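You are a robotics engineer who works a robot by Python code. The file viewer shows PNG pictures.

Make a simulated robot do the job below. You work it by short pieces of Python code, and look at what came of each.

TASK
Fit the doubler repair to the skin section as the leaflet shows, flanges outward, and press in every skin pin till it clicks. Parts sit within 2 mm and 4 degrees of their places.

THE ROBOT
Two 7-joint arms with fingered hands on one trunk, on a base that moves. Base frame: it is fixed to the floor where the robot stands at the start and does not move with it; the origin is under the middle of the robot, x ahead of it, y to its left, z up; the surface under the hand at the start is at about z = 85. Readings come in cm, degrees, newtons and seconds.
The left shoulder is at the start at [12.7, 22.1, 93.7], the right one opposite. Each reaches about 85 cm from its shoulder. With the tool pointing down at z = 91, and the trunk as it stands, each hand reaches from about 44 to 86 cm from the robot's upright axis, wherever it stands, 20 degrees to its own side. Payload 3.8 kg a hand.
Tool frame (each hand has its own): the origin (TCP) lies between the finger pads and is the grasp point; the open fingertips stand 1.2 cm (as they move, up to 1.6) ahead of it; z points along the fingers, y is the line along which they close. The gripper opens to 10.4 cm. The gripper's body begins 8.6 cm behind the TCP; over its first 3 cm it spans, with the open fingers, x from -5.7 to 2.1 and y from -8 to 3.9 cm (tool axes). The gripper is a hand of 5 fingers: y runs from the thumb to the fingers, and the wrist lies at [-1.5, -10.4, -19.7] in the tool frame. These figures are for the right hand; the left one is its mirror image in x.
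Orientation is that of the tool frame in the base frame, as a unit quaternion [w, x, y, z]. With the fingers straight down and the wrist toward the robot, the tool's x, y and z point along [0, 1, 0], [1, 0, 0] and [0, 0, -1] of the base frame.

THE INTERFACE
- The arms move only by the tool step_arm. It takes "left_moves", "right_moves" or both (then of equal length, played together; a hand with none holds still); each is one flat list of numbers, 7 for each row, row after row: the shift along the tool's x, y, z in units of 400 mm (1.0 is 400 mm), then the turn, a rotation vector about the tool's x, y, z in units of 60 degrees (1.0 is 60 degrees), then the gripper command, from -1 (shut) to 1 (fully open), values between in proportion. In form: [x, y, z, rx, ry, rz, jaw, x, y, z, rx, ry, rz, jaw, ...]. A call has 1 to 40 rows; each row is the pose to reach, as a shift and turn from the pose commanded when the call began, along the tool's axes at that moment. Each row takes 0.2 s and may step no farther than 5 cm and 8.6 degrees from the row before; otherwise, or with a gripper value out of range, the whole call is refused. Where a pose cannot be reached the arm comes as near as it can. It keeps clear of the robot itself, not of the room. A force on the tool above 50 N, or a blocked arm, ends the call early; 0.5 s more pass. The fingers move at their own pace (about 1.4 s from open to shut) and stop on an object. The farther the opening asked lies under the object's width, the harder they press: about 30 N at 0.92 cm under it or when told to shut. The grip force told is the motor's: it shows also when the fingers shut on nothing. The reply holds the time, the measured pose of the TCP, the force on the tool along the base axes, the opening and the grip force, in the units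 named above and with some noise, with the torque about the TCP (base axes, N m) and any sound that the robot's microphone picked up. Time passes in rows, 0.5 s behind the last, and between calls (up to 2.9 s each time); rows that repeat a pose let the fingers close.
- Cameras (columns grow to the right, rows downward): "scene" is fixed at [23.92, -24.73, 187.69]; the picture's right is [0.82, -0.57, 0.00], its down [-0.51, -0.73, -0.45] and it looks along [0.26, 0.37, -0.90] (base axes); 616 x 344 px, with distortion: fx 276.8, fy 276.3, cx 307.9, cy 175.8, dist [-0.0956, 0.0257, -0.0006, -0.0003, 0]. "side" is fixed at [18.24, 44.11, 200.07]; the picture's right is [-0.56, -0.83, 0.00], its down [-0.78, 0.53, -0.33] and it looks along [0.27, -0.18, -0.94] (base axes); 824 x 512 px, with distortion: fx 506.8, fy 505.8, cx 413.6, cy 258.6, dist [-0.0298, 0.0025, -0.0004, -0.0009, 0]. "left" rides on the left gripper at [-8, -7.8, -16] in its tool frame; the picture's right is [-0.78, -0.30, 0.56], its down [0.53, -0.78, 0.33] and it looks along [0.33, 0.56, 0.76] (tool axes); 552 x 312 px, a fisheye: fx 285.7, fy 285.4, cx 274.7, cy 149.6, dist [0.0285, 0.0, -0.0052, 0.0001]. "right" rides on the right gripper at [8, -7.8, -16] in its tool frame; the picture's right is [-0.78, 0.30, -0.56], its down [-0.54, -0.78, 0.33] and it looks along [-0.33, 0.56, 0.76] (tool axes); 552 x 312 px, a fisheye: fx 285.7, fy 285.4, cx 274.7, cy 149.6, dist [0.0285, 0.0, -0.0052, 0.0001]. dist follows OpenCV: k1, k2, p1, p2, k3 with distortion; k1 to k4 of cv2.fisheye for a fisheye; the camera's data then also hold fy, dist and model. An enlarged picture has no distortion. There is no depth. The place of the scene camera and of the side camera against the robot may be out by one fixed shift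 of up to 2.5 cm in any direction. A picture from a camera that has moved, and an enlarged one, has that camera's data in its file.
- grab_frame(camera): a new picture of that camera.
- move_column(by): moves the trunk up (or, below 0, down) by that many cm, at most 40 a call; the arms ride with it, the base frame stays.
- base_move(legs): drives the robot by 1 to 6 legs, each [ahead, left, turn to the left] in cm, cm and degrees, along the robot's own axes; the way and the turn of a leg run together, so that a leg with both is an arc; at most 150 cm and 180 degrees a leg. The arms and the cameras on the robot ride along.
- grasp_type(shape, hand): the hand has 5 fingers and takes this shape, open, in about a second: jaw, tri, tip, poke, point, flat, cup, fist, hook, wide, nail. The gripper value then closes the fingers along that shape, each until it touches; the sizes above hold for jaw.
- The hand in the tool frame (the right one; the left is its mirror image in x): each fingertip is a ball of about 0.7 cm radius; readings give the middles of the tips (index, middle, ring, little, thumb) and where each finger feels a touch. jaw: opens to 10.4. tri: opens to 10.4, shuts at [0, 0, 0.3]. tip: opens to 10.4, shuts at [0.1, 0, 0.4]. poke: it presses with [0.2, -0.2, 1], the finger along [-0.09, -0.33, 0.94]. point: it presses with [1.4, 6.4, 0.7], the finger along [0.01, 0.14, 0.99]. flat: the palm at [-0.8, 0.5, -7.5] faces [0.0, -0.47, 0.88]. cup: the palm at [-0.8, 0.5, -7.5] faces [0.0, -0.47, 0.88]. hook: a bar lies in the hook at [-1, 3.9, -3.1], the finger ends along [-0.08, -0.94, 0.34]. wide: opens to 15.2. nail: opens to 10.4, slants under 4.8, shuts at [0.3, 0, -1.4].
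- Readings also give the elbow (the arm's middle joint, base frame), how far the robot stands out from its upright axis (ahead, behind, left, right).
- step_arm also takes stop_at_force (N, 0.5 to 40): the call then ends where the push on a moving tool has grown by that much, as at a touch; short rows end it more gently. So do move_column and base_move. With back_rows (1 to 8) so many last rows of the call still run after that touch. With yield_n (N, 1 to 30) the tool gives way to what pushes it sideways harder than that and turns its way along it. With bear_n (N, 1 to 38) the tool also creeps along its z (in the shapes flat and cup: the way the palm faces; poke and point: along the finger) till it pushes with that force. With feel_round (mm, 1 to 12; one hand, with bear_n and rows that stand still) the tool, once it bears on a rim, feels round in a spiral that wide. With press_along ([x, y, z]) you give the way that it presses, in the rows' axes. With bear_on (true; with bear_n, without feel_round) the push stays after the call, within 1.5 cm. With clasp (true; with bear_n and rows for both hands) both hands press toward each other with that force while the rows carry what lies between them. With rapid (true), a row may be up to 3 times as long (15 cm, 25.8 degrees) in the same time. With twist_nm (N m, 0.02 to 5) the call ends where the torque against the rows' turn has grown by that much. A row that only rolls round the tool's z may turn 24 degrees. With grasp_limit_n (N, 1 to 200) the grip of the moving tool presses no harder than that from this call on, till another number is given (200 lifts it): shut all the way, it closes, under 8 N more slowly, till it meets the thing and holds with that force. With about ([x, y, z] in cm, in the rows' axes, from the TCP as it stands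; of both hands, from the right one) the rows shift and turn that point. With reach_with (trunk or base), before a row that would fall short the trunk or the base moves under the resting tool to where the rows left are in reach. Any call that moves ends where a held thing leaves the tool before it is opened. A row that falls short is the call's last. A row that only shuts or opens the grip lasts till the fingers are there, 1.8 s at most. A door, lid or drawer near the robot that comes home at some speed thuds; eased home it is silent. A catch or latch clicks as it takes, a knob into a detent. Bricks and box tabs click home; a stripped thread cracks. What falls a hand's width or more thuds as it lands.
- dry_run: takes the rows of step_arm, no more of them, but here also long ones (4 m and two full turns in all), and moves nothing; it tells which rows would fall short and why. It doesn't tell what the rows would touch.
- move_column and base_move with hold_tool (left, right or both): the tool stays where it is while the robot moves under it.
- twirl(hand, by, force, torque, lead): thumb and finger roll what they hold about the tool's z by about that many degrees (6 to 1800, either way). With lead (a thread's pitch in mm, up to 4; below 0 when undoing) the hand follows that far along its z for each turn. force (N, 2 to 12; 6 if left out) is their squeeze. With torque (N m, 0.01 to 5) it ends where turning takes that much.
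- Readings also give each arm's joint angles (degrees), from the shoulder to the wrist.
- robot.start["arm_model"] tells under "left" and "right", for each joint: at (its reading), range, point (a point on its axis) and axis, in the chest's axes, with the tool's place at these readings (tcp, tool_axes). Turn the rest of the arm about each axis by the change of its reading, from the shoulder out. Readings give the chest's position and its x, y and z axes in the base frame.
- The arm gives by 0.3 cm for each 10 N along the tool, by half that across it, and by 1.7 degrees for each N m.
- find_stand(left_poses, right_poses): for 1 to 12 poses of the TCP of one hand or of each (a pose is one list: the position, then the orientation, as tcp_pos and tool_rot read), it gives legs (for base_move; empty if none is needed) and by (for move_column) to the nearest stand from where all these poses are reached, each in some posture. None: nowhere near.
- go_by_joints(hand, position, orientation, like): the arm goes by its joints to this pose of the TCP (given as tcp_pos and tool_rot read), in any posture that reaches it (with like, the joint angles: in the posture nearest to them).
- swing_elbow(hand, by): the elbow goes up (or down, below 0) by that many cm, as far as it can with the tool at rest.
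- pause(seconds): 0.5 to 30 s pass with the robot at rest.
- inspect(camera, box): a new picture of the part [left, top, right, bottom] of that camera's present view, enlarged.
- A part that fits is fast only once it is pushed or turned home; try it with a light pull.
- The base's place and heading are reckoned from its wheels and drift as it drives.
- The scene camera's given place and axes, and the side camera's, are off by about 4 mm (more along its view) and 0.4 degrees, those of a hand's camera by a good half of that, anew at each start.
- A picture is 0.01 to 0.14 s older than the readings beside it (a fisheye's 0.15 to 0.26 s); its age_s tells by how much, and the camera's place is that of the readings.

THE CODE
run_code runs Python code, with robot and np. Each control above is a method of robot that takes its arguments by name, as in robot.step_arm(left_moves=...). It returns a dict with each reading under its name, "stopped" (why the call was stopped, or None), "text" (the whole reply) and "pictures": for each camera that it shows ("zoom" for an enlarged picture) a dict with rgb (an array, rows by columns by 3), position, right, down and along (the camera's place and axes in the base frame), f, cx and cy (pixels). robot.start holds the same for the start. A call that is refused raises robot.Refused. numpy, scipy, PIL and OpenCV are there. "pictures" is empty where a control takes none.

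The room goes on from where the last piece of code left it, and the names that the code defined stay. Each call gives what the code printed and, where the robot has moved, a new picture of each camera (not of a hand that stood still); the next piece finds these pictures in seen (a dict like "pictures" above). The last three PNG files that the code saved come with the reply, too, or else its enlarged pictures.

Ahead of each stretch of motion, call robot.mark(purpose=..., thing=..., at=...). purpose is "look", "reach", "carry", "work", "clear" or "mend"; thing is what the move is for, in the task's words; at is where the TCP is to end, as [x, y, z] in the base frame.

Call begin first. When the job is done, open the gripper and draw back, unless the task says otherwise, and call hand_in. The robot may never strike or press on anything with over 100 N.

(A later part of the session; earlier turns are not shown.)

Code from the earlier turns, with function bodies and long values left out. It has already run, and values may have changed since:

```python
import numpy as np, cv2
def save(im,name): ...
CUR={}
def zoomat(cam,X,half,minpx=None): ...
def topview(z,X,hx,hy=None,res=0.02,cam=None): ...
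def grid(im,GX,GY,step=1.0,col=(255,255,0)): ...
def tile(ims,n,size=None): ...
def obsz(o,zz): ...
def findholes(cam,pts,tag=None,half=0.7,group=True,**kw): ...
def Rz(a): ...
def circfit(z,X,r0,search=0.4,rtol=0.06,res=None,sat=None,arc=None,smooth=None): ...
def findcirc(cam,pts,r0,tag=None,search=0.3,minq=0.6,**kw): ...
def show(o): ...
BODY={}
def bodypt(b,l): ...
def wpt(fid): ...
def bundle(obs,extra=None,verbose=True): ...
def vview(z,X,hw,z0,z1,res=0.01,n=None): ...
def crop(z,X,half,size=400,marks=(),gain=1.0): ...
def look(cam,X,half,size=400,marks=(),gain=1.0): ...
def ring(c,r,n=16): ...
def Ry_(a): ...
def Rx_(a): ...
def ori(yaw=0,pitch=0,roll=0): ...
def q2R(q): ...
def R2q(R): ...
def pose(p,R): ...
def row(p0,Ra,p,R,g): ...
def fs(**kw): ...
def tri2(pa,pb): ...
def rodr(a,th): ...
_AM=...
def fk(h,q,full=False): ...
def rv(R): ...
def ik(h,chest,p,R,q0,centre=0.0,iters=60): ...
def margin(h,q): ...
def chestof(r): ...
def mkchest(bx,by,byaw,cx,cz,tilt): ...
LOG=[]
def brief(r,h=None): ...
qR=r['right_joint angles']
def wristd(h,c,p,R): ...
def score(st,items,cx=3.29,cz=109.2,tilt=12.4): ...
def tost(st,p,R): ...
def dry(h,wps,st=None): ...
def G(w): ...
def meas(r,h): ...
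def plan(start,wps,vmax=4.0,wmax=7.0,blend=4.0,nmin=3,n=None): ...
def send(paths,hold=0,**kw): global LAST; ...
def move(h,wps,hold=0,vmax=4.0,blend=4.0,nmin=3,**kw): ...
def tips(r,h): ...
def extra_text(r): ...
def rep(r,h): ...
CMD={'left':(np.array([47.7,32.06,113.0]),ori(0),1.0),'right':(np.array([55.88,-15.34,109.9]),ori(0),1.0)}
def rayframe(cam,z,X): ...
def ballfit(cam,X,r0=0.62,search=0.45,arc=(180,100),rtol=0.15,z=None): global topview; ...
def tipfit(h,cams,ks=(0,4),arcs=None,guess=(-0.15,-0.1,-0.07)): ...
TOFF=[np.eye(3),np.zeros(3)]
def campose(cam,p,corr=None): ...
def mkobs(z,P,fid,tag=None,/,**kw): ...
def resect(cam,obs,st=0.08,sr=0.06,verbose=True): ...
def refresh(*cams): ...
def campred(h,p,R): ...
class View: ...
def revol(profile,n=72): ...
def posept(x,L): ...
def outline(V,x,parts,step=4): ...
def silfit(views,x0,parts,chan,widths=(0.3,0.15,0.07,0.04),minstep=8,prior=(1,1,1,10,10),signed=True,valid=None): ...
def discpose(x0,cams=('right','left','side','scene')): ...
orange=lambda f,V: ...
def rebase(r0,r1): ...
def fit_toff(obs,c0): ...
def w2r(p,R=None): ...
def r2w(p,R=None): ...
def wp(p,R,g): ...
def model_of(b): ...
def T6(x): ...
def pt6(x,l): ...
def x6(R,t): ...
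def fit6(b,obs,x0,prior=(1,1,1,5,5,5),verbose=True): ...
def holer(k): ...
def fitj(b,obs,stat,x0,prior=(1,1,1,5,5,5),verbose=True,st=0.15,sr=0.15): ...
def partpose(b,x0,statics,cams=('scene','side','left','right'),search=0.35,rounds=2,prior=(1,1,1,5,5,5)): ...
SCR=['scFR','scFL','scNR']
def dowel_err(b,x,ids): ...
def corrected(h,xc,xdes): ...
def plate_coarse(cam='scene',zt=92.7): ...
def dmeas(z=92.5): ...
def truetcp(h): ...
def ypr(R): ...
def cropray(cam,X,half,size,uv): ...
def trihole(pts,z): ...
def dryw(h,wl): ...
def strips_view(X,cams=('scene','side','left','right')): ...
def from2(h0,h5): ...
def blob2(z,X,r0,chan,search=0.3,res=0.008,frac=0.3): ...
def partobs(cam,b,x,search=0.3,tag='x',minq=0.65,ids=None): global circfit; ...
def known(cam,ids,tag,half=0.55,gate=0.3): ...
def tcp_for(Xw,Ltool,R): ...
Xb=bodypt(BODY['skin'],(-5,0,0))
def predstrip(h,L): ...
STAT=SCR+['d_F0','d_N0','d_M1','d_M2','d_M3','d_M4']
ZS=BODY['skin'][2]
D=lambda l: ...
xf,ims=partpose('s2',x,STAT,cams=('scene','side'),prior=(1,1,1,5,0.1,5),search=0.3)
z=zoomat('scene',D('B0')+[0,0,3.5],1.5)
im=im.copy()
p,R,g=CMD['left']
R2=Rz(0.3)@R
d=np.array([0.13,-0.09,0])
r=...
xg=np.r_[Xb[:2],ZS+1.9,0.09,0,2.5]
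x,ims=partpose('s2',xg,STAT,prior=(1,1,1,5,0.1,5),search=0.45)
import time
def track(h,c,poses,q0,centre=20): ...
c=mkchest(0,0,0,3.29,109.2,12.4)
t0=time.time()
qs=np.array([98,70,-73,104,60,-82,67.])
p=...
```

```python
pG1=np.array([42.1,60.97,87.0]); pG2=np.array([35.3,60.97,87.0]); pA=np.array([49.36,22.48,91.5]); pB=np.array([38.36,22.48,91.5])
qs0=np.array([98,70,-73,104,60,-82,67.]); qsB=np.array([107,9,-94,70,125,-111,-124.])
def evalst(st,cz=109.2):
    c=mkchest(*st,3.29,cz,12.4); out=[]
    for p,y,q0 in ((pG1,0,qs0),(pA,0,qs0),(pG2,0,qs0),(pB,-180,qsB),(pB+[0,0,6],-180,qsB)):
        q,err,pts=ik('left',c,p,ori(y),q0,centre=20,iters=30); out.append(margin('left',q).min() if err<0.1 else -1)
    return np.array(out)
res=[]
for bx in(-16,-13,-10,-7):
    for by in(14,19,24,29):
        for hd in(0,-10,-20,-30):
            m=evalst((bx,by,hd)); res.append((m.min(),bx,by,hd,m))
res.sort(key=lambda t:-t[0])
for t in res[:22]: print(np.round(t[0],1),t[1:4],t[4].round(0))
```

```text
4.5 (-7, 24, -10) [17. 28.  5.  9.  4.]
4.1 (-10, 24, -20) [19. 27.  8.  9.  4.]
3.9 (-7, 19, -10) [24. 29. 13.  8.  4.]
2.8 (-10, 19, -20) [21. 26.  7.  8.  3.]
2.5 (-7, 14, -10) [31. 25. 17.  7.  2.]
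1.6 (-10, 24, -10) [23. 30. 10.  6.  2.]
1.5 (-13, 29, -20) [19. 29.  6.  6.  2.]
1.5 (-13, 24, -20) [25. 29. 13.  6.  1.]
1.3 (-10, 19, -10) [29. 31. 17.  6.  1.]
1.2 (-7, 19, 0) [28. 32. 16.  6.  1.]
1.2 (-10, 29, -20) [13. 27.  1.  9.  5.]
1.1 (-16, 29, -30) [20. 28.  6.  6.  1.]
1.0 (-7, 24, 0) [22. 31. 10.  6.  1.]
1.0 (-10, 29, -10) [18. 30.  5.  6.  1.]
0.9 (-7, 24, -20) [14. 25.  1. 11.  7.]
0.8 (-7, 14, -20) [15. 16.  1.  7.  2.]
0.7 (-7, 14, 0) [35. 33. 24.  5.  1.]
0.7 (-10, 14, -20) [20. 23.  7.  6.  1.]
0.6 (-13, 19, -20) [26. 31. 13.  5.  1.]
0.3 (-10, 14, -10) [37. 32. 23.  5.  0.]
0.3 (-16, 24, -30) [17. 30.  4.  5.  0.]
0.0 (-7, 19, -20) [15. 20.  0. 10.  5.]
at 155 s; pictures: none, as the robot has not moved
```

```python
print(robot.start['chest position'],robot.start['chest axes'],robot.start['trunk travel left (down, up)'])
for r_ in LOG[:6]: print(r_['t'],r_['chest position'],np.degrees(np.arcsin(-r_['chest axes'][0][2])).round(1),r_['robot x, y, heading'],r_['trunk travel left (down, up)'])
def evalst(st,cx,cz,tilt):
    c=mkchest(*st,cx,cz,tilt); out=[]
    for p,y,q0 in ((pG1,0,qs0),(pA,0,qs0),(pG2,0,qs0),(pB,-180,qsB),(pB+[0,0,5],-180,qsB)):
        q,err,pts=ik('left',c,p,ori(y),q0,centre=20,iters=30); out.append(margin('left',q).min() if err<0.1 else -1)
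    return np.array(out)
for cx,cz,tilt in ((1.5,116,7),(0.3,122,2),(0,128,0)):
    res=[]
    for bx in(-13,-9,-5):
        for by in(16,22,28):
            for hd in(0,-10,-20):
                m=evalst((bx,by,hd),cx,cz,tilt); res.append((m.min(),bx,by,hd,m))
    res.sort(key=lambda t:-t[0]); print(cz)
    for t in res[:8]: print('  ',np.round(t[0],1),t[1:4],t[4].round(0))
```

```text
[8.97, 0.02, 95.19] [[0.9097, 0.0, -0.4153], [0.0, 1.0, -0.0001], [0.4153, 0.0, 0.9097]] [-5.0, 40.6]
2.5 [3.29, -0.12, 109.21] 12.4 [0.02, -0.15, 0.4] [-17.0, 28.6]
5.7 [3.27, -0.12, 109.21] 12.4 [0.02, -0.15, 0.4] [-17.0, 28.6]
7.0 [3.27, -0.12, 109.21] 12.4 [0.02, -0.15, 0.4] [-17.0, 28.6]
9.1 [3.24, -0.1, 109.22] 12.4 [0.02, -0.15, 0.4] [-17.0, 28.6]
12.2 [3.27, -0.11, 109.21] 12.4 [0.02, -0.15, 0.4] [-16.9, 28.7]
13.3 [3.27, -0.11, 109.21] 12.4 [0.02, -0.15, 0.4] [-16.9, 28.7]
116
   10.0 (-5, 22, -10) [21. 31. 10. 14. 11.]
   9.7 (-5, 16, -10) [29. 26. 19. 13. 10.]
   9.6 (-9, 22, -20) [24. 31. 13. 13. 10.]
   8.2 (-9, 16, -20) [26. 26. 14. 12.  8.]
   7.6 (-5, 22, -20) [18. 23.  8. 16. 13.]
   7.5 (-5, 22, 0) [26. 34. 14. 10.  8.]
   7.4 (-5, 16, 0) [34. 36. 23. 10.  7.]
   7.1 (-5, 16, -20) [19. 18.  7. 15. 11.]
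122
   15.0 (-5, 16, -20) [28. 23. 18. 18. 15.]
   14.1 (-5, 22, -20) [24. 29. 14. 19. 16.]
   13.5 (-5, 22, -10) [27. 36. 17. 16. 14.]
   13.0 (-5, 16, -10) [36. 32. 25. 16. 13.]
   13.0 (-9, 22, -20) [30. 37. 20. 16. 13.]
   12.3 (-9, 28, -20) [24. 35. 12. 15. 13.]
   12.1 (-9, 16, -20) [34. 32. 24. 15. 12.]
   10.2 (-5, 16, 0) [41. 41. 29. 13. 10.]
128
   19.6 (-5, 22, -20) [31. 34. 22. 22. 20.]
   18.9 (-5, 16, -20) [37. 29. 25. 22. 19.]
   16.4 (-5, 22, -10) [35. 41. 24. 19. 16.]
   16.2 (-9, 22, -20) [38. 43. 27. 19. 16.]
   16.2 (-5, 16, -10) [43. 38. 32. 19. 16.]
   15.8 (-9, 16, -20) [43. 37. 32. 19. 16.]
   15.8 (-9, 28, -20) [31. 40. 20. 18. 16.]
   15.7 (-5, 28, -10) [29. 38. 18. 18. 16.]
at 155 s; pictures: none, as the robot has not moved
```

```python
def trunk(tv):
    tilt=max(0,24.5-tv*12.1/12); return (-2.83+28.4*np.sin(np.radians(tilt)),69.4+tv+28.4*np.cos(np.radians(tilt)),tilt)
print(trunk(12),trunk(22),trunk(30))
K=BODY['skin']; RK=BODY['rack']
pinpts=[bodypt(RK,(a,b,-0.7)) for a,b in((7.5,6.75),(2.5,-6.75),(-7.5,6.75),(-7.5,-6.75))]+[bodypt(K,(a,b,3.3)) for a,b in((10,0),(-10,0),(0,11.5),(5,8.1),(-5,8.1))]
qR0=np.array([90,50,-60,90,-50,70,-60.])
def evalpins(st,tv,yaw):
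    c=mkchest(*st,*trunk(tv)); out=[]
    for p in pinpts:
        d,_=wristd('right',c,p,ori(yaw))
        if d>59.5: out.append(-1); continue
        q,err,pts=ik('right',c,p,ori(yaw),qR,centre=20,iters=30); out.append(margin('right',q).min() if err<0.1 else -1)
    return np.array(out)
print(qR)
for tv in(22,28):
    for st in((-5,20,-10),(-5,16,-20),(-5,22,-20),(-8,20,-15),(-8,16,-10),(-5,16,0),(-2,20,-10)):
        print(tv,st,evalst(st,*trunk(tv)).round(0),[ (y,evalpins(st,tv,y).min().round(0)) for y in(0,20,40)])
```

```text
(np.float64(3.2684832915445945), np.float64(109.13749270469037), 12.4) (np.float64(-1.682002570569145), np.float64(119.77678808290361), 2.3166666666666664) (np.float64(-2.83), np.float64(127.80000000000001), 0)
[111.8, 44.3, -65.8, 100.9, -108.3, 97.5, -128.8]
22 (-5, 20, -10) [31. 37. 20. 13. 10.] [(0, np.float64(10.0)), (20, np.float64(-1.0)), (40, np.float64(-1.0))]
22 (-5, 16, -20) [28. 26. 18. 16. 12.] [(0, np.float64(-1.0)), (20, np.float64(-1.0)), (40, np.float64(-1.0))]
22 (-5, 22, -20) [24. 32. 13. 16. 13.] [(0, np.float64(2.0)), (20, np.float64(-1.0)), (40, np.float64(-1.0))]
22 (-8, 20, -15) [34. 39. 22. 12.  9.] [(0, np.float64(-1.0)), (20, np.float64(-1.0)), (40, np.float64(-1.0))]
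22 (-8, 16, -10) [42. 42. 30. 10.  8.] [(0, np.float64(-1.0)), (20, np.float64(-1.0)), (40, np.float64(-1.0))]
22 (-5, 16, 0) [43. 41. 30. 10.  7.] [(0, np.float64(6.0)), (20, np.float64(1.0)), (40, np.float64(-1.0))]
22 (-2, 20, -10) [26. 32. 15. 16. 13.] [(0, np.float64(8.0)), (20, np.float64(-1.0)), (40, np.float64(-1.0))]
28 (-5, 20, -10) [39. 42. 27. 15. 13.] [(0, np.float64(8.0)), (20, np.float64(-1.0)), (40, np.float64(-1.0))]
28 (-5, 16, -20) [38. 33. 27. 19. 16.] [(0, np.float64(-1.0)), (20, np.float64(-1.0)), (40, np.float64(-1.0))]
28 (-5, 22, -20) [31. 39. 21. 19. 16.] [(0, np.float64(-1.0)), (20, np.float64(-1.0)), (40, np.float64(-1.0))]
28 (-8, 20, -15) [42. 44. 30. 14. 12.] [(0, np.float64(-1.0)), (20, np.float64(-1.0)), (40, np.float64(-1.0))]
28 (-8, 16, -10) [50. 48. 38. 13. 10.] [(0, np.float64(-1.0)), (20, np.float64(-1.0)), (40, np.float64(-1.0))]
28 (-5, 16, 0) [51. 47. 38. 11.  9.] [(0, np.float64(11.0)), (20, np.float64(2.0)), (40, np.float64(-1.0))]
28 (-2, 20, -10) [34. 39. 23. 18. 15.] [(0, np.float64(10.0)), (20, np.float64(-1.0)), (40, np.float64(-1.0))]
at 155 s; pictures: none, as the robot has not moved
```

```python
for tv in(24,):
    for st in((-5,20,-10),(-5,20,-15),(-3,20,-10),(-5,17,-5),(-9,14,0),(-9,10,0)):
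        print(tv,st,evalst(st,*trunk(tv)).round(0))
        for y in(-30,-15,0,15): print('     ',y,evalpins(st,tv,y).round(0))
```

```text
24 (-5, 20, -10) [35. 39. 23. 13. 11.]
      -30 [33. 29. 18. 23. -1. 21. -1. -1.  7.]
      -15 [33. 35. 17. 24. 15. 27.  3.  5. 12.]
      0 [39. 25. 17. 27. 20. 32.  9. 11. 18.]
      15 [21. -1. 20.  3. 24. 30. 14. 16. 23.]
24 (-5, 20, -15) [32. 38. 21. 15. 12.]
      -30 [35. 31. 22. 24. -1. 17. -1. -1.  2.]
      -15 [35. 37. 21. 28.  7. 23. -1. -1.  7.]
      0 [42. 23. 21. 29. 12. 29.  3.  4. 13.]
      15 [18. -1. 24.  1. 16. 32.  8.  9. 18.]
24 (-3, 20, -10) [31. 38. 20. 15. 13.]
      -30 [31. 28. 14. 19. 11. 21.  0.  1.  7.]
      -15 [31. 33. 13. 20. 18. 27.  5.  8. 12.]
      0 [36. 27. 13. 23. 23. 28. 10. 13. 18.]
      15 [24.  0. 16.  3. 27. 26. 15. 18. 24.]
24 (-5, 17, -5) [42. 42. 29. 12.  9.]
      -30 [31. 27. 15. 17. -1. 20. -1. -1.  6.]
      -15 [30. 31. 13. 18. 16. 26.  3.  5. 12.]
      0 [34. 33. 13. 20. 22. 32.  9. 12. 17.]
      15 [30.  6. 15. 13. 26. 30. 14. 17. 23.]
24 (-9, 14, 0) [59. 48. 44.  5.  3.]
      -30 [34. 28. 20. 20. -1. 20. -1. -1.  4.]
      -15 [32. 31. 18. 20. -1. 26. -1. -1. 10.]
      0 [35. 37. 17. 21. -1. 32.  5. -1. 16.]
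      15 [32. 12. 19. 21. 22. 34. 11. 12. 21.]
24 (-9, 10, 0) [66. 50. 51.  6.  3.]
      -30 [35. 27. 23. 19. -1. 13. -1. -1. -1.]
      -15 [33. 29. 20. 18. -1. 19. -1. -1.  1.]
      0 [34. 35. 18. 19. -1. 24. -1. -1.  8.]
      15 [37. 21. 19. 22. -1. 30. -1. -1. 13.]
at 155 s; pictures: none, as the robot has not moved
```

```python
p,R,g=CMD['left']; d=np.array([-0.02,0.09,0])
r=send({'left':[(p+d+[0,0,-0.12],R,g),(p+d+[0,0,-0.28],R,g),(p+d+[0,0,-0.35],R,g)]}); rep(r,'left')
p,R,g=CMD['left']; g=G(3.6)
robot.mark(purpose='clear',thing='second blue strip',at=[float(v) for v in p+[0,0,3.5]])
r=send({'left':[(p,R,g)]*2+[(p+[0,0,dz],R,g) for dz in(0.3,1.0,2.0,3.0,3.5)]},hold=1); rep(r,'left')
refresh()
xg=np.r_[Xb[:2],ZS+0.75,0.09,0,0]
x,ims=partpose('s2',xg,STAT,prior=(1,1,1,5,0.1,5),search=0.3)
dowel_err('s2',x,{'s2_0':'B0','s2_5':'B5'})
save(tile([look(c,D('B5')+[0,0,1.2],2.2,400) for c in('left','right','side')]+[look(c,D('B0')+[0,0,1.2],2.2,400) for c in('scene','right','side')],3),'a.png')
```

```text
t=155.8 stop=None 
 left p=[38.81, 22.36, 90.87] ypr=[ -0.7   0.3 -11.6] F=[-0.2, -1.9, -0.4] T=[-0.03, -0.02, -0.03] w=2.18 gf=7.2 q=[118.  31. -99. 138.  64. -98. 137.] el=[ 48.  53. 115.]
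  tips [[-0.17, 1.79, -1.22], [0.89, -0.24, -5.88], [2.4, -0.55, -6.59], [3.67, -0.47, -7.03], [-0.31, -1.95, -1.39]] cmd-meas [-0.08  0.02  0.09] chest [6.01, 36.91, 109.5]
  >> left_touch: [[0.19, 1.35, -0.75], -, -, -, [0.05, -1.48, -0.71]] | left joints allow a turn about the tool's z of: [20.0, -40.0]
t=158.4 stop=None 
 left p=[38.91, 22.24, 94.22] ypr=[ -0.5   0.4 -11.5] F=[0.5, 1.1, 1.1] T=[0.0, -0.01, -0.01] w=3.62 gf=0.1 q=[ 120.   32.  -94.  137.   70. -100.  134.] el=[ 48.  54. 117.]
  tips [[-0.15, 2.49, -1.4], [0.87, -0.23, -4.79], [2.42, -0.63, -5.47], [3.54, -0.77, -6.19], [-0.18, -2.6, -1.51]] cmd-meas [-0.18  0.14  0.24] chest [6.01, 36.94, 109.5]
  >> left joints allow a turn about the tool's z of: [20.0, -40.0]
pose s2 [38.853 22.475 90.65   0.131 -0.     0.122] sd [0.008 0.007 0.019 0.075 0.1   0.177]
    scene s2_2:0.006 s2_3:0.006 s2_4:0.016 
    side s2_4:0.007 
    left s2_2:0.007 s2_3:0.004 s2_4:0.003 scFR:0.005 scNR:0.011 d_F0:0.008 d_N0:0.010 d_M3:0.006 d_M4:0.007 ('| view', array([-0.03,  0.26, -0.17]), array([-0.04,  0.03,  0.06]))
    right s2_3:0.010 s2_4:0.006 scFR:0.007 scNR:0.011 d_N0:0.008 d_M3:0.012 d_M4:0.008 ('| view', array([-0.08,  0.14, -0.02]), array([ 0.06, -0.09, -0.  ]))
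   s2_0 hole-dowel [-0.01  0.01  0.72]
   s2_5 hole-dowel [0.01 0.01 0.67]
at 158 s; pictures: scene, left, side, a.png
```

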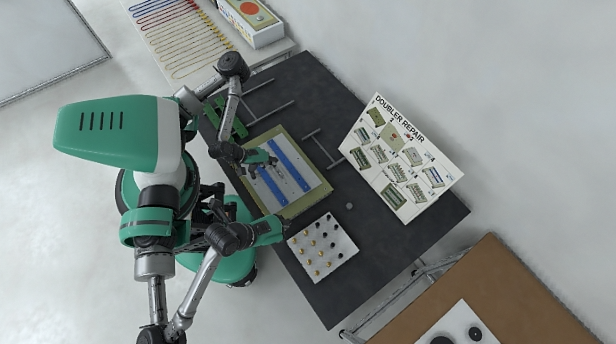

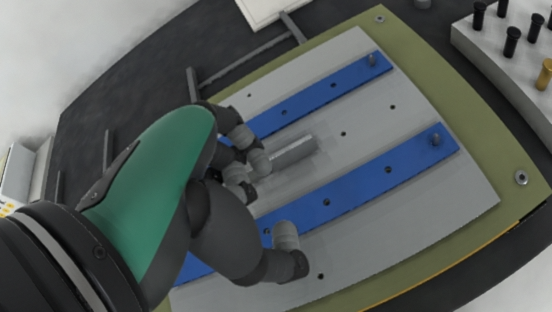

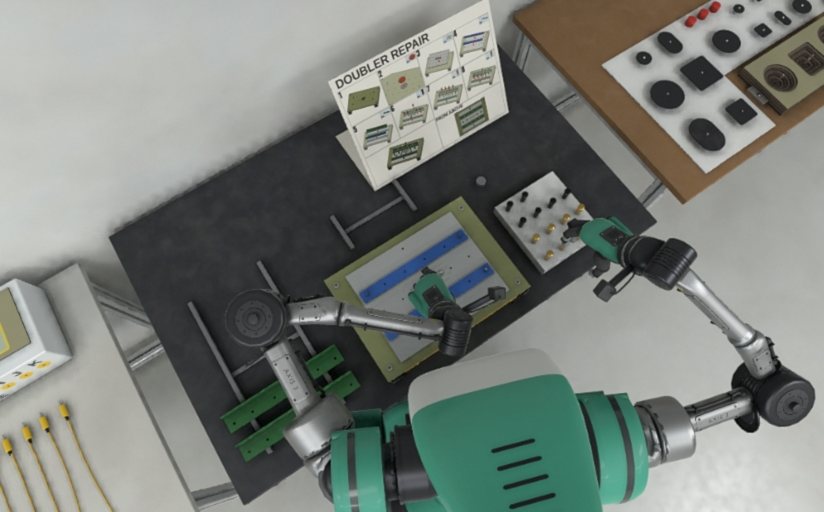

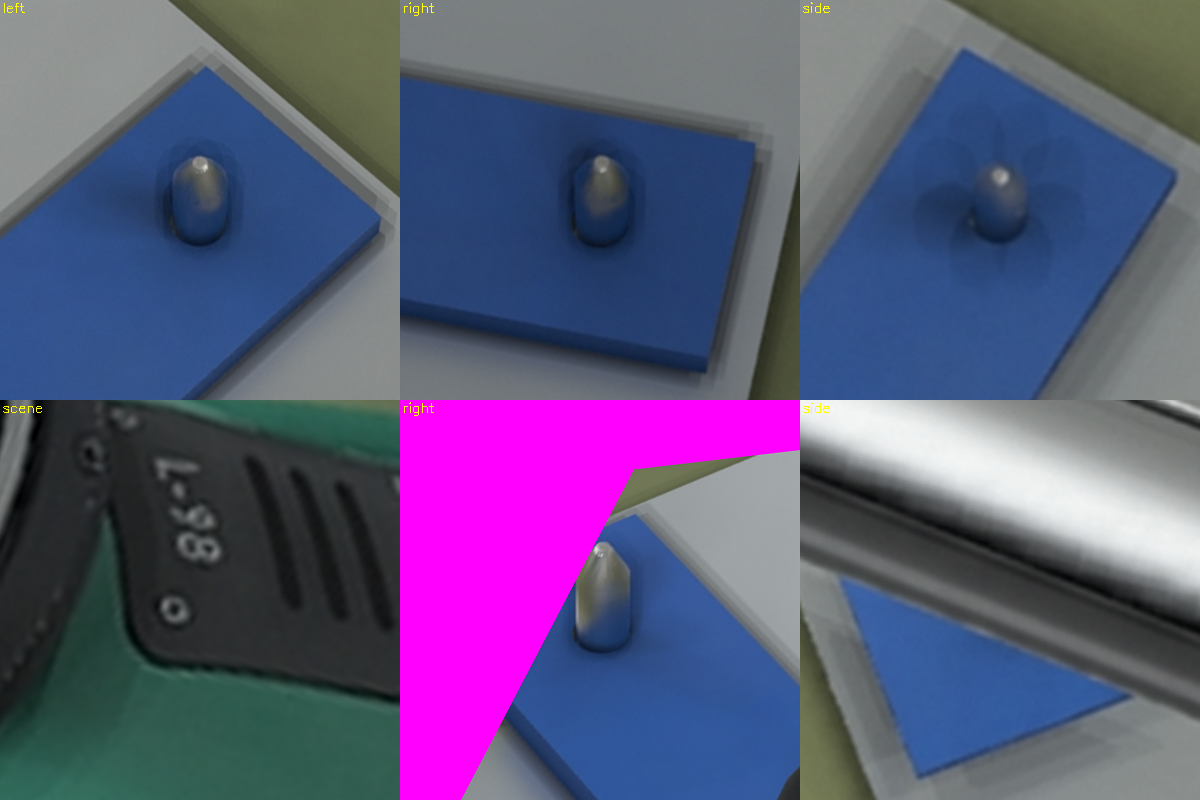

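```python
BODY['s2']=np.r_[Xb[:2],ZS+0.70,0.09]
DST=['d_F0','d_N0','d_M1','d_M2','d_M3','d_M4']; STAT=SCR+DST
robot.mark(purpose='reach',thing='first green angle',at=[42.0,61.2,87.0])
r=robot.move_column(by=12); LAST=r; LOG.append(r); brief(r); print(r['chest position'],r['chest axes'],r['robot x, y, heading'],extra_text(r))
bx,by,hd=r['robot x, y, heading']; tgt=np.array([-3.0,20.0]); th=-10-hd
d=Rz(-(hd+th/2))[:2,:2]@(tgt-[bx,by]); d*=np.radians(th/2)/np.sin(np.radians(th/2)); print(d,th)
r=robot.base_move(legs=[[float(d[0]),float(d[1]),float(th)]]); LAST=r; LOG.append(r); brief(r); print(r['chest position'],r['chest axes'],r['robot x, y, heading'],extra_text(r))
for h in CMD: CMD[h]=meas(r,h)+(CMD[h][2],)
```

```text
t=160.5 stop=None 
 left p=[38.86, 22.42, 106.11] ypr=[ -0.7   0.5 -11.8] F=[-0.4, -1.4, -0.6] T=[-0.01, 0.01, -0.02] w=3.61 gf=0.0 q=[  82.   30.  -74.  132.   48. -115.  117.] el=[ 45.  55. 117.]
 right p=[27.69, -2.11, 118.81] ypr=[-3.2 -0.1 -0.1] F=[0.5, 0.2, 1.0] T=[0.03, 0.03, 0.04] w=6.01 gf=0.0 q=[  74.   75.  -36.  124.  -89.   88. -158.] el=[ -9. -11. 121.]
[2.49, 38.88, 122.09] [[0.8792, -0.4708, -0.0731], [0.4721, 0.8816, 0.0001], [0.0644, -0.0347, 0.9973]] [3.15, 38.31, -28.3] 
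[  0.198 -19.397] 18.3
t=162.4 stop=None 
 left p=[35.83, 15.76, 106.2] ypr=[ 17.1   0.4 -11.8] F=[-0.2, 0.5, 0.0] T=[-0.05, 0.0, 0.02] w=3.61 gf=0.1 q=[  82.   30.  -74.  132.   49. -115.  117.] el=[ 32.  49. 117.]
 right p=[32.81, -11.02, 119.1] ypr=[14.6 -0.  -0.2] F=[0.6, 0.5, -0.3] T=[-0.02, 0.02, -0.01] w=6.01 gf=0.0 q=[  74.   75.  -36.  124.  -89.   88. -158.] el=[  0. -31. 121.]
[-3.87, 20.36, 121.94] [[0.9813, -0.1784, -0.0724], [0.1787, 0.9839, -0.0019], [0.0716, -0.0111, 0.9974]] [-3.1, 19.93, -10.2]
at 162 s; pictures: scene, right, left, side
```

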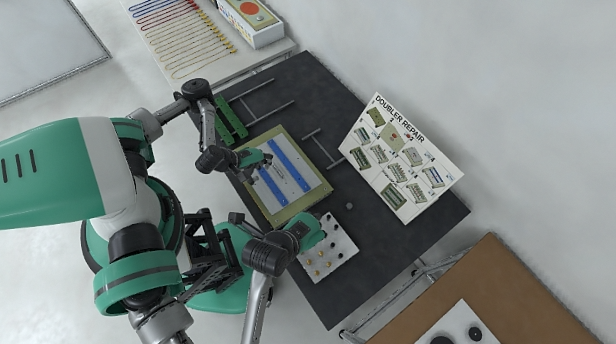

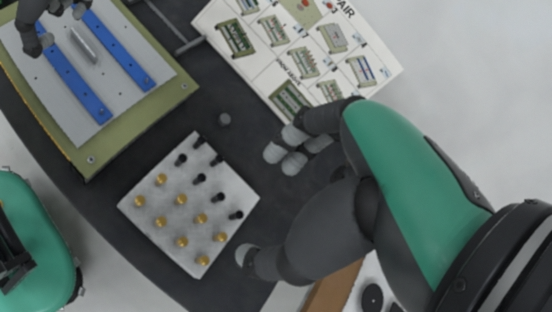

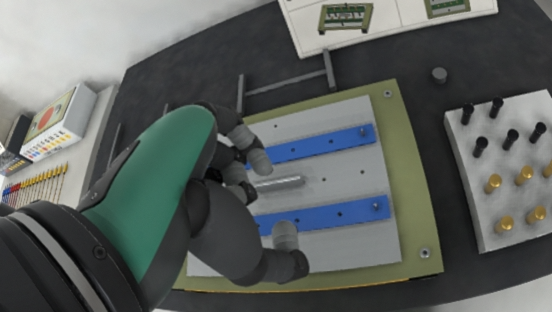

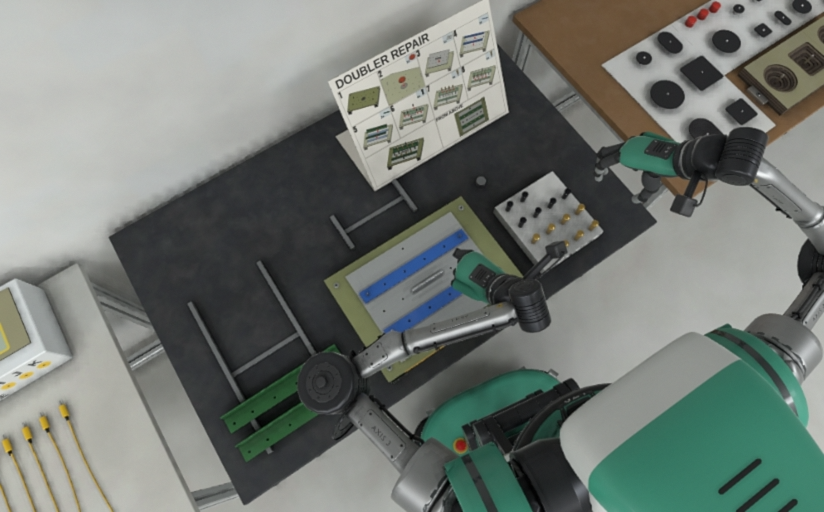

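```python
refresh()
ids=SCR+DST
obs=[];ims=[]
for c in('left','right'):
    o,i=findholes(c,{k:wpt(k) for k in ids},'x',half=1.2); ims+=i
    for q in o: print(c,q['id'],(q['P']-wpt(q['id'])).round(2),round(q['r'],3))
    obs+=o
save(tile(ims,6,160),'a.png')
```

```text
left scFR [-0.12 -0.34  0.  ] 0.249
left scNR [-0.23 -0.19  0.  ] 0.261
left d_F0 [-0.08 -0.27  0.  ] 0.241
left d_M3 [-0.14 -0.22  0.  ] 0.238
left d_M4 [-0.17 -0.23  0.  ] 0.238
right scFR [-0.3  -0.55  0.  ] 0.241
right scNR [-0.27 -0.37  0.  ] 0.255
right d_F0 [-0.25 -0.62  0.  ] 0.238
right d_N0 [-0.17 -0.44  0.  ] 0.237
right d_M2 [-0.17 -0.57  0.  ] 0.236
right d_M3 [-0.25 -0.48  0.  ] 0.238
right d_M4 [-0.28 -0.46  0.  ] 0.238
at 162 s; pictures: a.png
```

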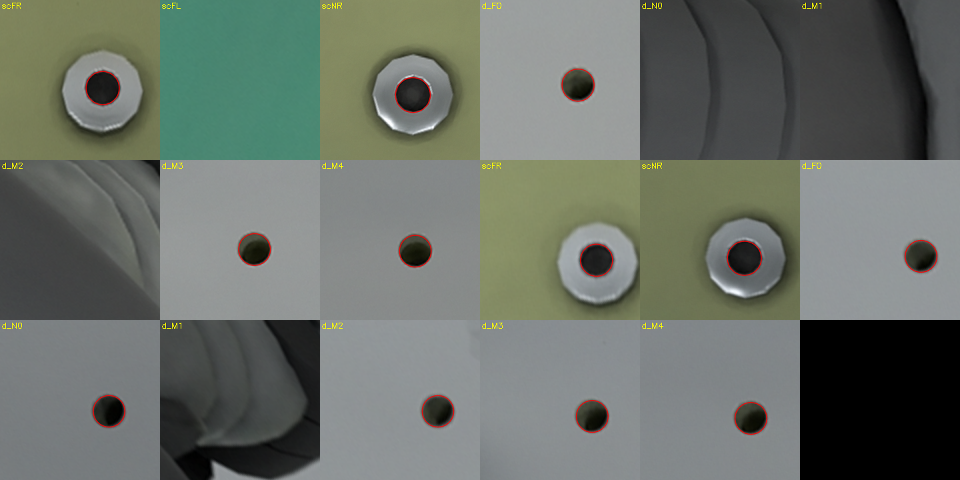

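```python
fit_toff(obs,np.array([45,20,0.])); print(TOFF)
xg1,ims=partpose('g1',np.r_[BODY['g1'],0,0],[],cams=('scene','side'),prior=(1,1,0.05,5,0.1,0.3))
xg2,ims=partpose('g2',np.r_[BODY['g2'],0,0],[],cams=('scene','side'),prior=(1,1,0.05,5,0.1,0.3))
X=np.array([38.5,61,86.7]); ims=[]
for c in('side','scene'):
    z=zoomat(c,X,[7,16,0.5]); im,GX,GY=topview(z,X,7,17,0.03); ims.append(grid(im,GX,GY,2))
save(tile(ims,1),'a.png')
```

```text
toff [0.334 0.    0.256] views [[ 0.083  0.022  0.055]
 [ 0.008 -0.045 -0.064]] rms 0.6466689553240392
[array([[ 1.   , -0.004,  0.   ],
       [ 0.004,  1.   ,  0.   ],
       [ 0.   ,  0.   ,  1.   ]]), array([ 0.424, -0.2  ,  0.   ])]
pose g1 [41.598 60.972 86.701  0.107 -0.    -0.036] sd [0.005 0.01  0.016 0.03  0.1   0.054]
    scene g1_0:0.017 g1_1:0.010 g1_2:0.018 g1_3:0.019 g1_4:0.015 g1_5:0.003 
    side g1_0:0.003 g1_1:0.005 g1_2:0.005 
pose g2 [34.795 60.948 86.715  0.094 -0.     0.122] sd [0.006 0.013 0.029 0.036 0.1   0.108]
    scene g2_3:0.010 g2_4:0.008 g2_5:0.001 
    side g2_0:0.008 g2_1:0.002 g2_2:0.006
at 162 s; pictures: a.png
```

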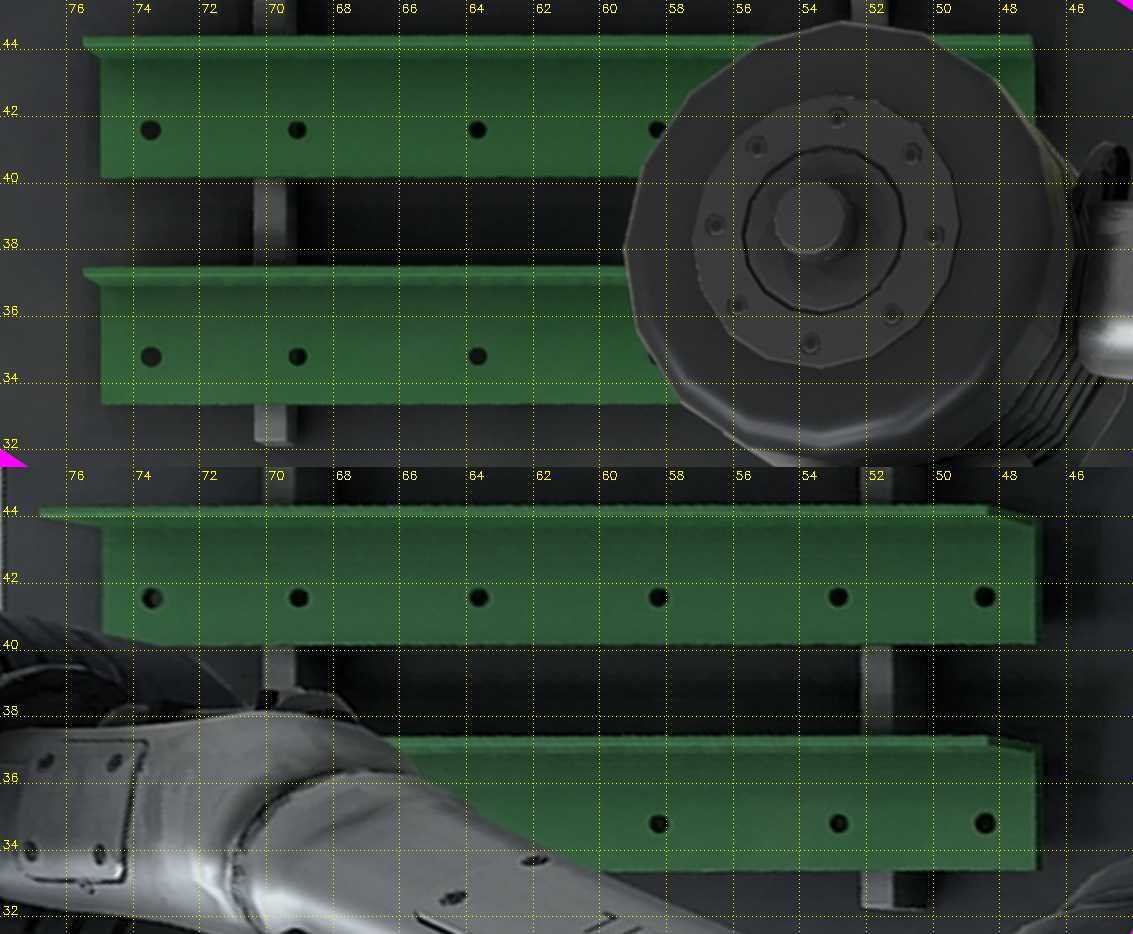

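```python
for r_ in LOG:
    if r_['left_shape']=='tri' and 3<r_['left_gripper_width']<6: print(r_['left_gripper_width'],r_['left_fingertips'])
Rg=ori(0.1,0,0); pg2=np.array([xg2[0]+0.54,60.97,86.5+0.42]); g=G(5.2)
p0,R0c,_=CMD['left']
wl=[wp([40,36,102],ori(8,0,-5),G(7)),wp([36.3,58,95.5],Rg,g),wp(pg2+[0,0,3.2],Rg,g)]
c=chestof(LAST); q=np.array(LAST['left_joint angles'])
for p_,R_,_g in wl+[wp(pg2,Rg,g)]:
    q,err,pts=ik('left',c,p_,R_,q,centre=20); print(q.round(),round(err,2),margin('left',q).min().round(1),pts[3].round(),pts[5].round())
print(dryw('left',wl+[wp(pg2,Rg,g)]))
```

```text
3.95 [[-0.82, 2.49, 0.31], [0.92, 2.58, 0.38], [2.45, -0.72, -5.6], [3.49, -0.92, -6.17], [0.1, -2.83, 0.31]]
3.67 [[-0.88, 2.52, 0.43], [0.92, 2.58, 0.38], [2.45, -0.72, -5.6], [3.55, -0.78, -6.22], [0.02, -2.74, 0.31]]
4.19 [[-0.86, 3.13, 0.33], [0.93, 3.16, 0.42], [2.5, -0.68, -5.59], [3.58, -0.9, -6.19], [-0.04, -3.08, 0.32]]
[ 74.  81. -70. 144.  53. -82.  83.] 0.0 0.5 [ 16.  68. 120.] [ 29.  38. 122.]
[ 57. 124. -78. 136.  62. -31.  45.] 0.0 8.3 [ -2.  69. 130.] [ 26.  60. 115.]
[ 46. 121. -81. 130.  44. -19.  59.] 0.0 14.3 [  1.  69. 131.] [ 25.  63. 110.]
[ 42. 117. -83. 127.  28. -18.  74.] 0.0 17.2 [  3.  69. 130.] [ 25.  63. 107.]
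['left hand would fall short: row 2 (row 2: joint 4 at its end (1 is at the shoulder); short by 22.2 cm and 8.0 degrees; another posture of the arm reaches the last pose; with reach_with the robot looks for a place from which the rows are in reach)', 'left fingertips at the last pose, as now bent (base frame): [[37.7, 60.7, 88.4], [34.9, 61.8, 91.8], [34.5, 63.4, 92.5], [34.4, 64.5, 93.2], [32.6, 60.7, 88.5]]']
at 162 s; pictures: scene, side
```

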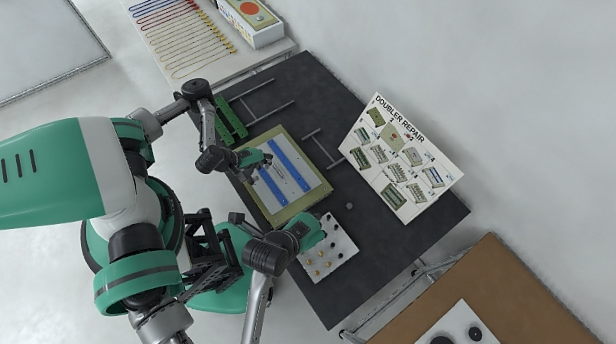

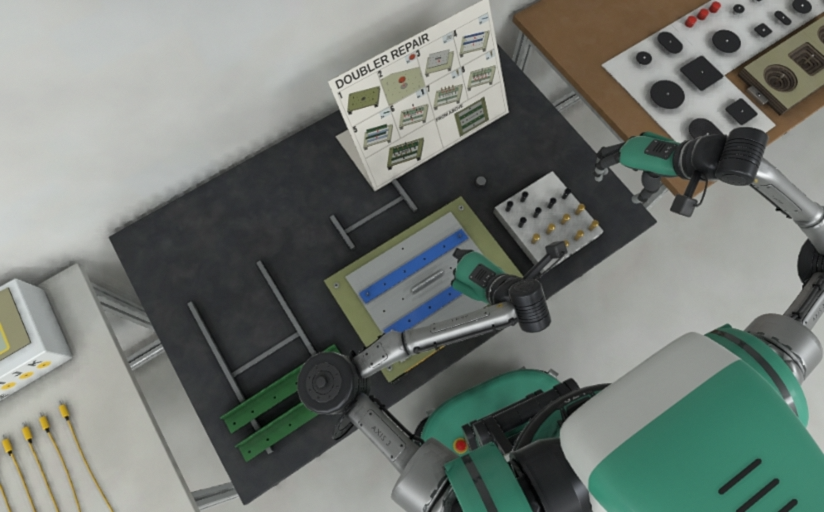

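```python
wl=[wp([45,27,101],ori(11,0,-7),G(8)),wp([47,42,97],ori(5,0,-3),G(6.5)),wp([39.5,58.5,94],Rg,g),wp(pg2+[0.3,-0.1,5.2],Rg,g),wp(pg2+[0,0,3.2],Rg,g)]
q=np.array(LAST['left_joint angles'])
for p_,R_,_g in wl+[wp(pg2,Rg,g)]:
    q,err,pts=ik('left',c,p_,R_,q,centre=20); print(q.round(),round(err,2),margin('left',q).min().round(1),pts[3].round(),pts[5].round())
pl=plan((p0,R0c,1.0),wl); print(len(pl)); print(dryw('left',pl+[wp(pg2,Rg,g)]))
```

```text
[ 87.  58. -85. 129.  49. -87.  95.] 0.0 15.2 [ 26.  61. 120.] [ 34.  29. 120.]
[ 65.  83. -69. 128.  49. -66.  69.] 0.0 16.0 [ 15.  69. 120.] [ 36.  44. 117.]
[ 51. 117. -73. 129.  60. -30.  47.] 0.0 14.8 [  2.  70. 130.] [ 29.  60. 114.]
[ 47. 124. -78. 131.  54. -20.  51.] 0.0 13.2 [ -0.  69. 132.] [ 25.  62. 112.]
[ 44. 122. -80. 130.  43. -18.  61.] 0.0 14.3 [  1.  69. 132.] [ 25.  63. 110.]
[ 42. 117. -82. 127.  28. -18.  74.] 0.0 17.2 [  3.  69. 130.] [ 25.  63. 107.]
17
['every row is in reach', 'left fingertips at the last pose, as now bent (base frame): [[37.7, 60.7, 88.4], [34.9, 61.8, 91.8], [34.5, 63.4, 92.5], [34.4, 64.5, 93.2], [32.6, 60.7, 88.5]]']
at 162 s; pictures: scene, side
```

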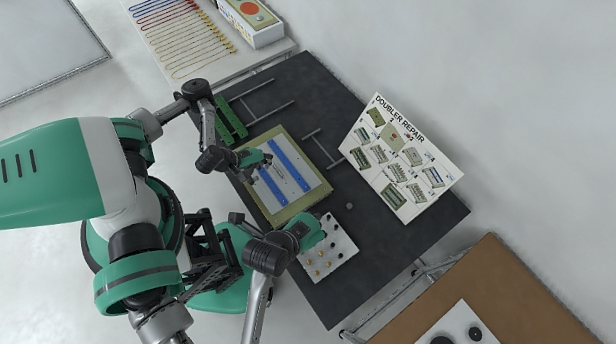

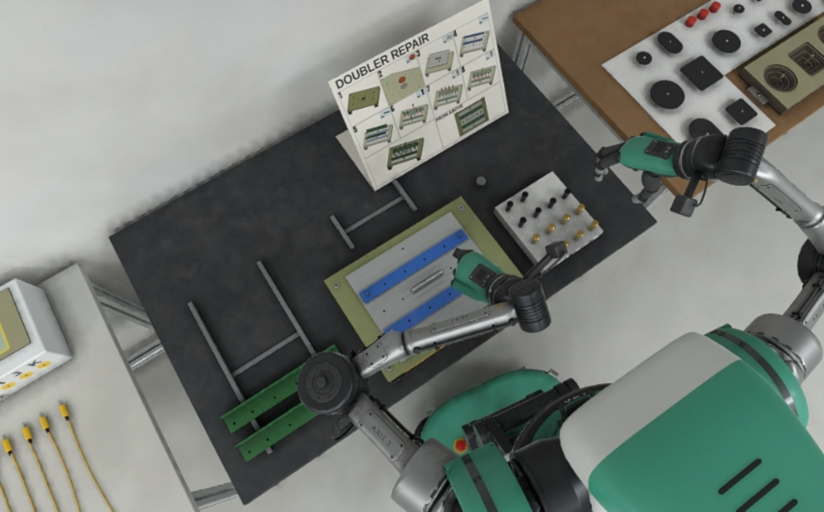

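```python
robot.mark(purpose='reach',thing='first green angle',at=[float(v) for v in w2r(pg2)])
r=robot.grasp_type(shape='tri',hand='left'); LAST=r; LOG.append(r); CMD['left']=(CMD['left'][0],CMD['left'][1],1.0)
r=move('left',wl,hold=2,vmax=3.8); rep(r,'left')
refresh()
ob=[];ims=[]
for b,xx in(('g1',xg1),('g2',xg2)):
    o,i=partobs('left',b,xx,search=0.4); ob+=o; ims+=i
resect('left',ob,st=0.2,sr=0.15)
pt,Rt=truetcp('left'); print('true',pt,ypr(Rt),'cmd',r2w(CMD['left'][0]),'diff',pt-r2w(CMD['left'][0]))
save(tile(ims,6,160),'a.png')
save(tile([look('left',pt,5,600),look('scene',pt,5,600)],2),'b.png')
```

```text
t=167.4 stop=None 
 left p=[35.24, 60.63, 90.04] ypr=[-0.2 -0.   0. ] F=[0.5, 0.4, 0.4] T=[0.01, 0.02, 0.02] w=5.23 gf=0.0 q=[  73.  121. -100.  129.   54.  -28.   40.] el=[ -3.  69. 126.]
  tips [[-0.94, 3.28, 0.36], [0.86, 3.35, 0.35], [2.42, -0.63, -5.47], [3.54, -0.77, -6.19], [0.02, -3.33, 0.33]] cmd-meas [-0.06  0.38  0.08] chest [-3.85, 20.13, 122.37]
  >> left_mean force: [0.1, -0.11, 0.18] | right_mean force: [0.42, -0.15, 0.07] | left joints allow a turn about the tool's z of: [10.0, -130.0]
resect left 8 dt(world) [-0.067  0.387 -0.091] dr [-0.093  0.056  0.061] res med 0.004 max 0.009
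true [35.263 60.992 90.072] [ 0.043 -0.039 -0.077] cmd [35.335 60.97  90.12 ] diff [-0.072  0.022 -0.048]
at 167 s; pictures: scene, left, side, a.png, b.png
```

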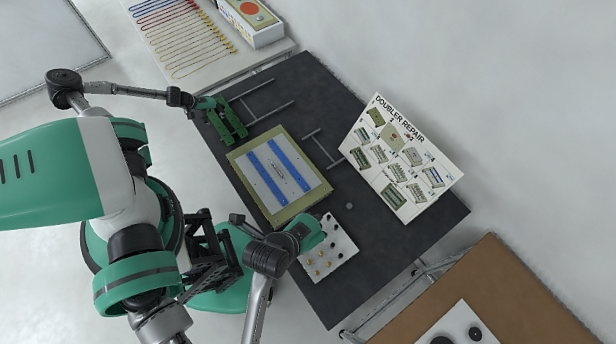

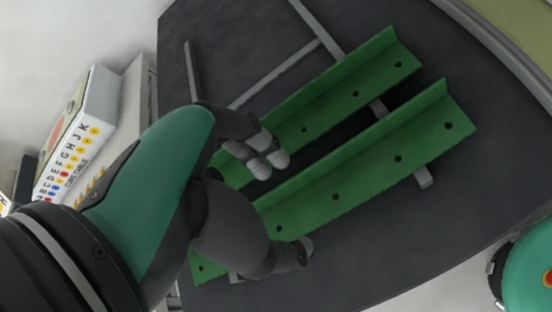

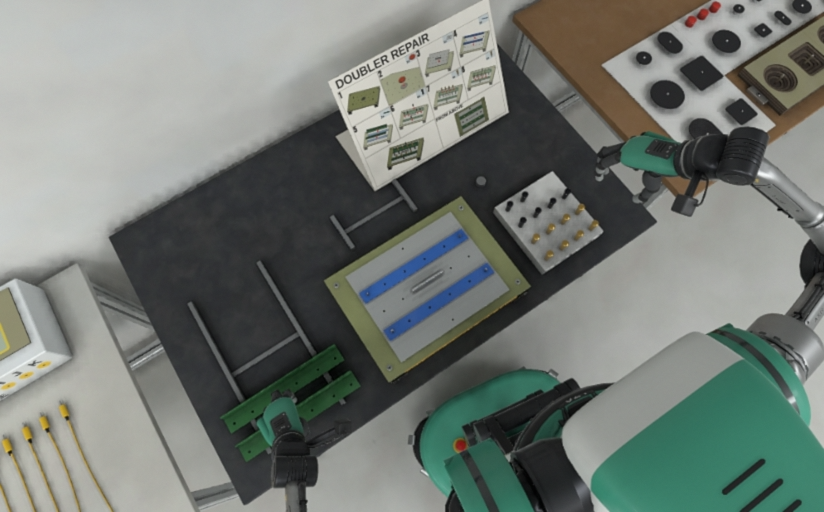

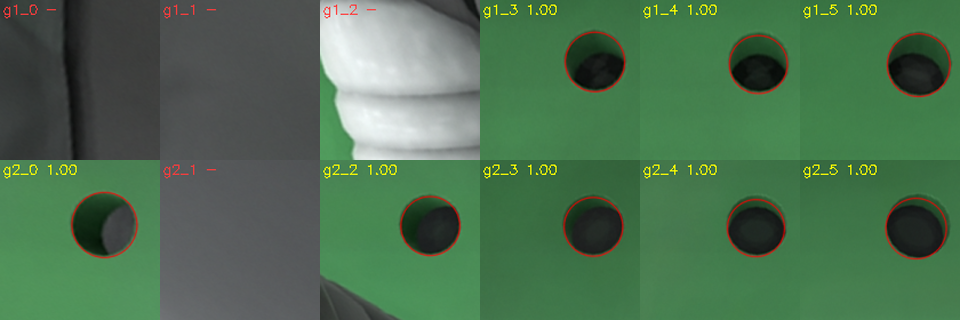

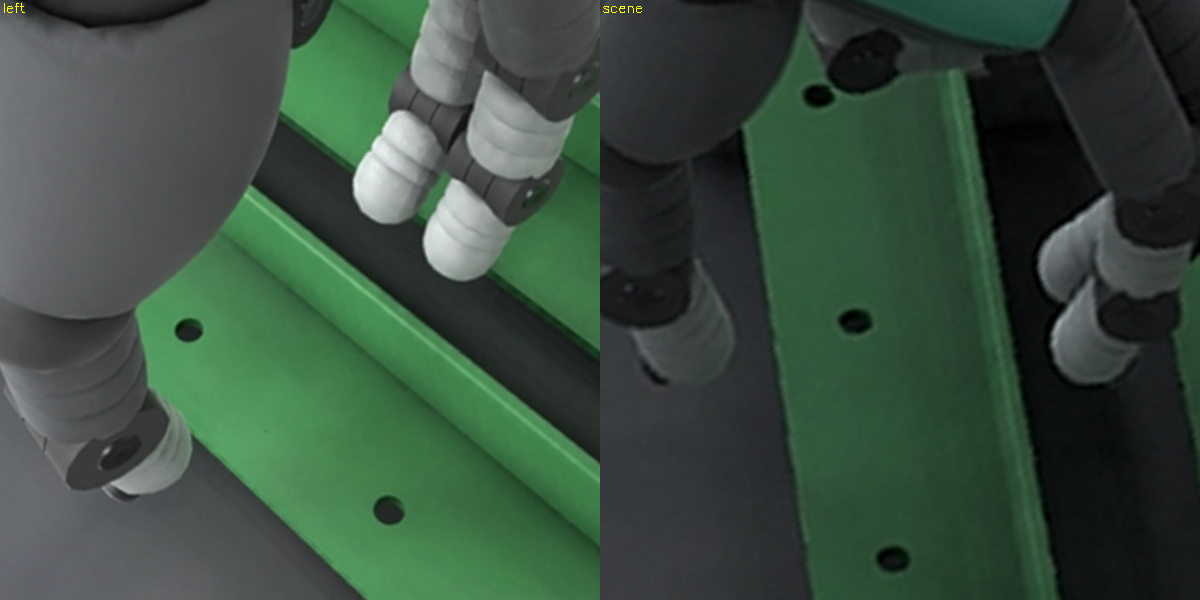

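```python
p,R,g=CMD['left']; pd=p+[0.06,-0.02,0]; pd[2]=86.9
r=move('left',[(pd,R,G(4.8))],vmax=1.2); rep(r,'left')
r=send({'left':[(pd,R,-1.0)]*5},grasp_limit_n=7.9); rep(r,'left')
```

```text
t=168.8 stop=None 
 left p=[35.2, 60.77, 86.92] ypr=[-0.2 -0.   0. ] F=[-0.5, 0.3, 0.8] T=[-0.02, -0.01, 0.01] w=4.76 gf=0.1 q=[  75.  118. -107.  126.   45.  -26.   46.] el=[ -2.  70. 125.]
  tips [[-0.9, 3.12, 0.45], [0.99, 3.25, 0.43], [2.42, -0.63, -5.47], [3.54, -0.77, -6.19], [-0.02, -3.25, 0.3]] cmd-meas [ 0.04  0.22 -0.02] chest [-3.84, 20.13, 122.37]
  >> left joints allow a turn about the tool's z of: [10.0, -130.0]
t=170.7 stop=None 
 left p=[35.22, 60.78, 86.89] ypr=[-0.2 -0.   0. ] F=[-0.1, 1.2, 0.2] T=[-0.02, 0.03, 0.0] w=3.4 gf=7.6 q=[  75.  118. -107.  126.   45.  -26.   46.] el=[ -2.  70. 125.]
  tips [[-0.92, 2.32, 0.36], [0.86, 2.39, 0.4], [2.41, -0.67, -6.31], [3.58, -0.69, -6.91], [-0.08, -2.51, 0.35]] cmd-meas [0.02 0.21 0.01] chest [-3.83, 20.14, 122.37]
  >> left_mean force: [-0.05, -0.24, 0.19] | left_touch: [[-0.94, 1.86, 0.43], [0.92, 1.79, 0.36], -, -, [0.07, -2.09, 0.29]] | right_mean force: [0.07, -0.08, 0.04] | left joints allow a turn about the tool's z of: [10.0, -130.0]
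at 171 s; pictures: scene, left, side
```

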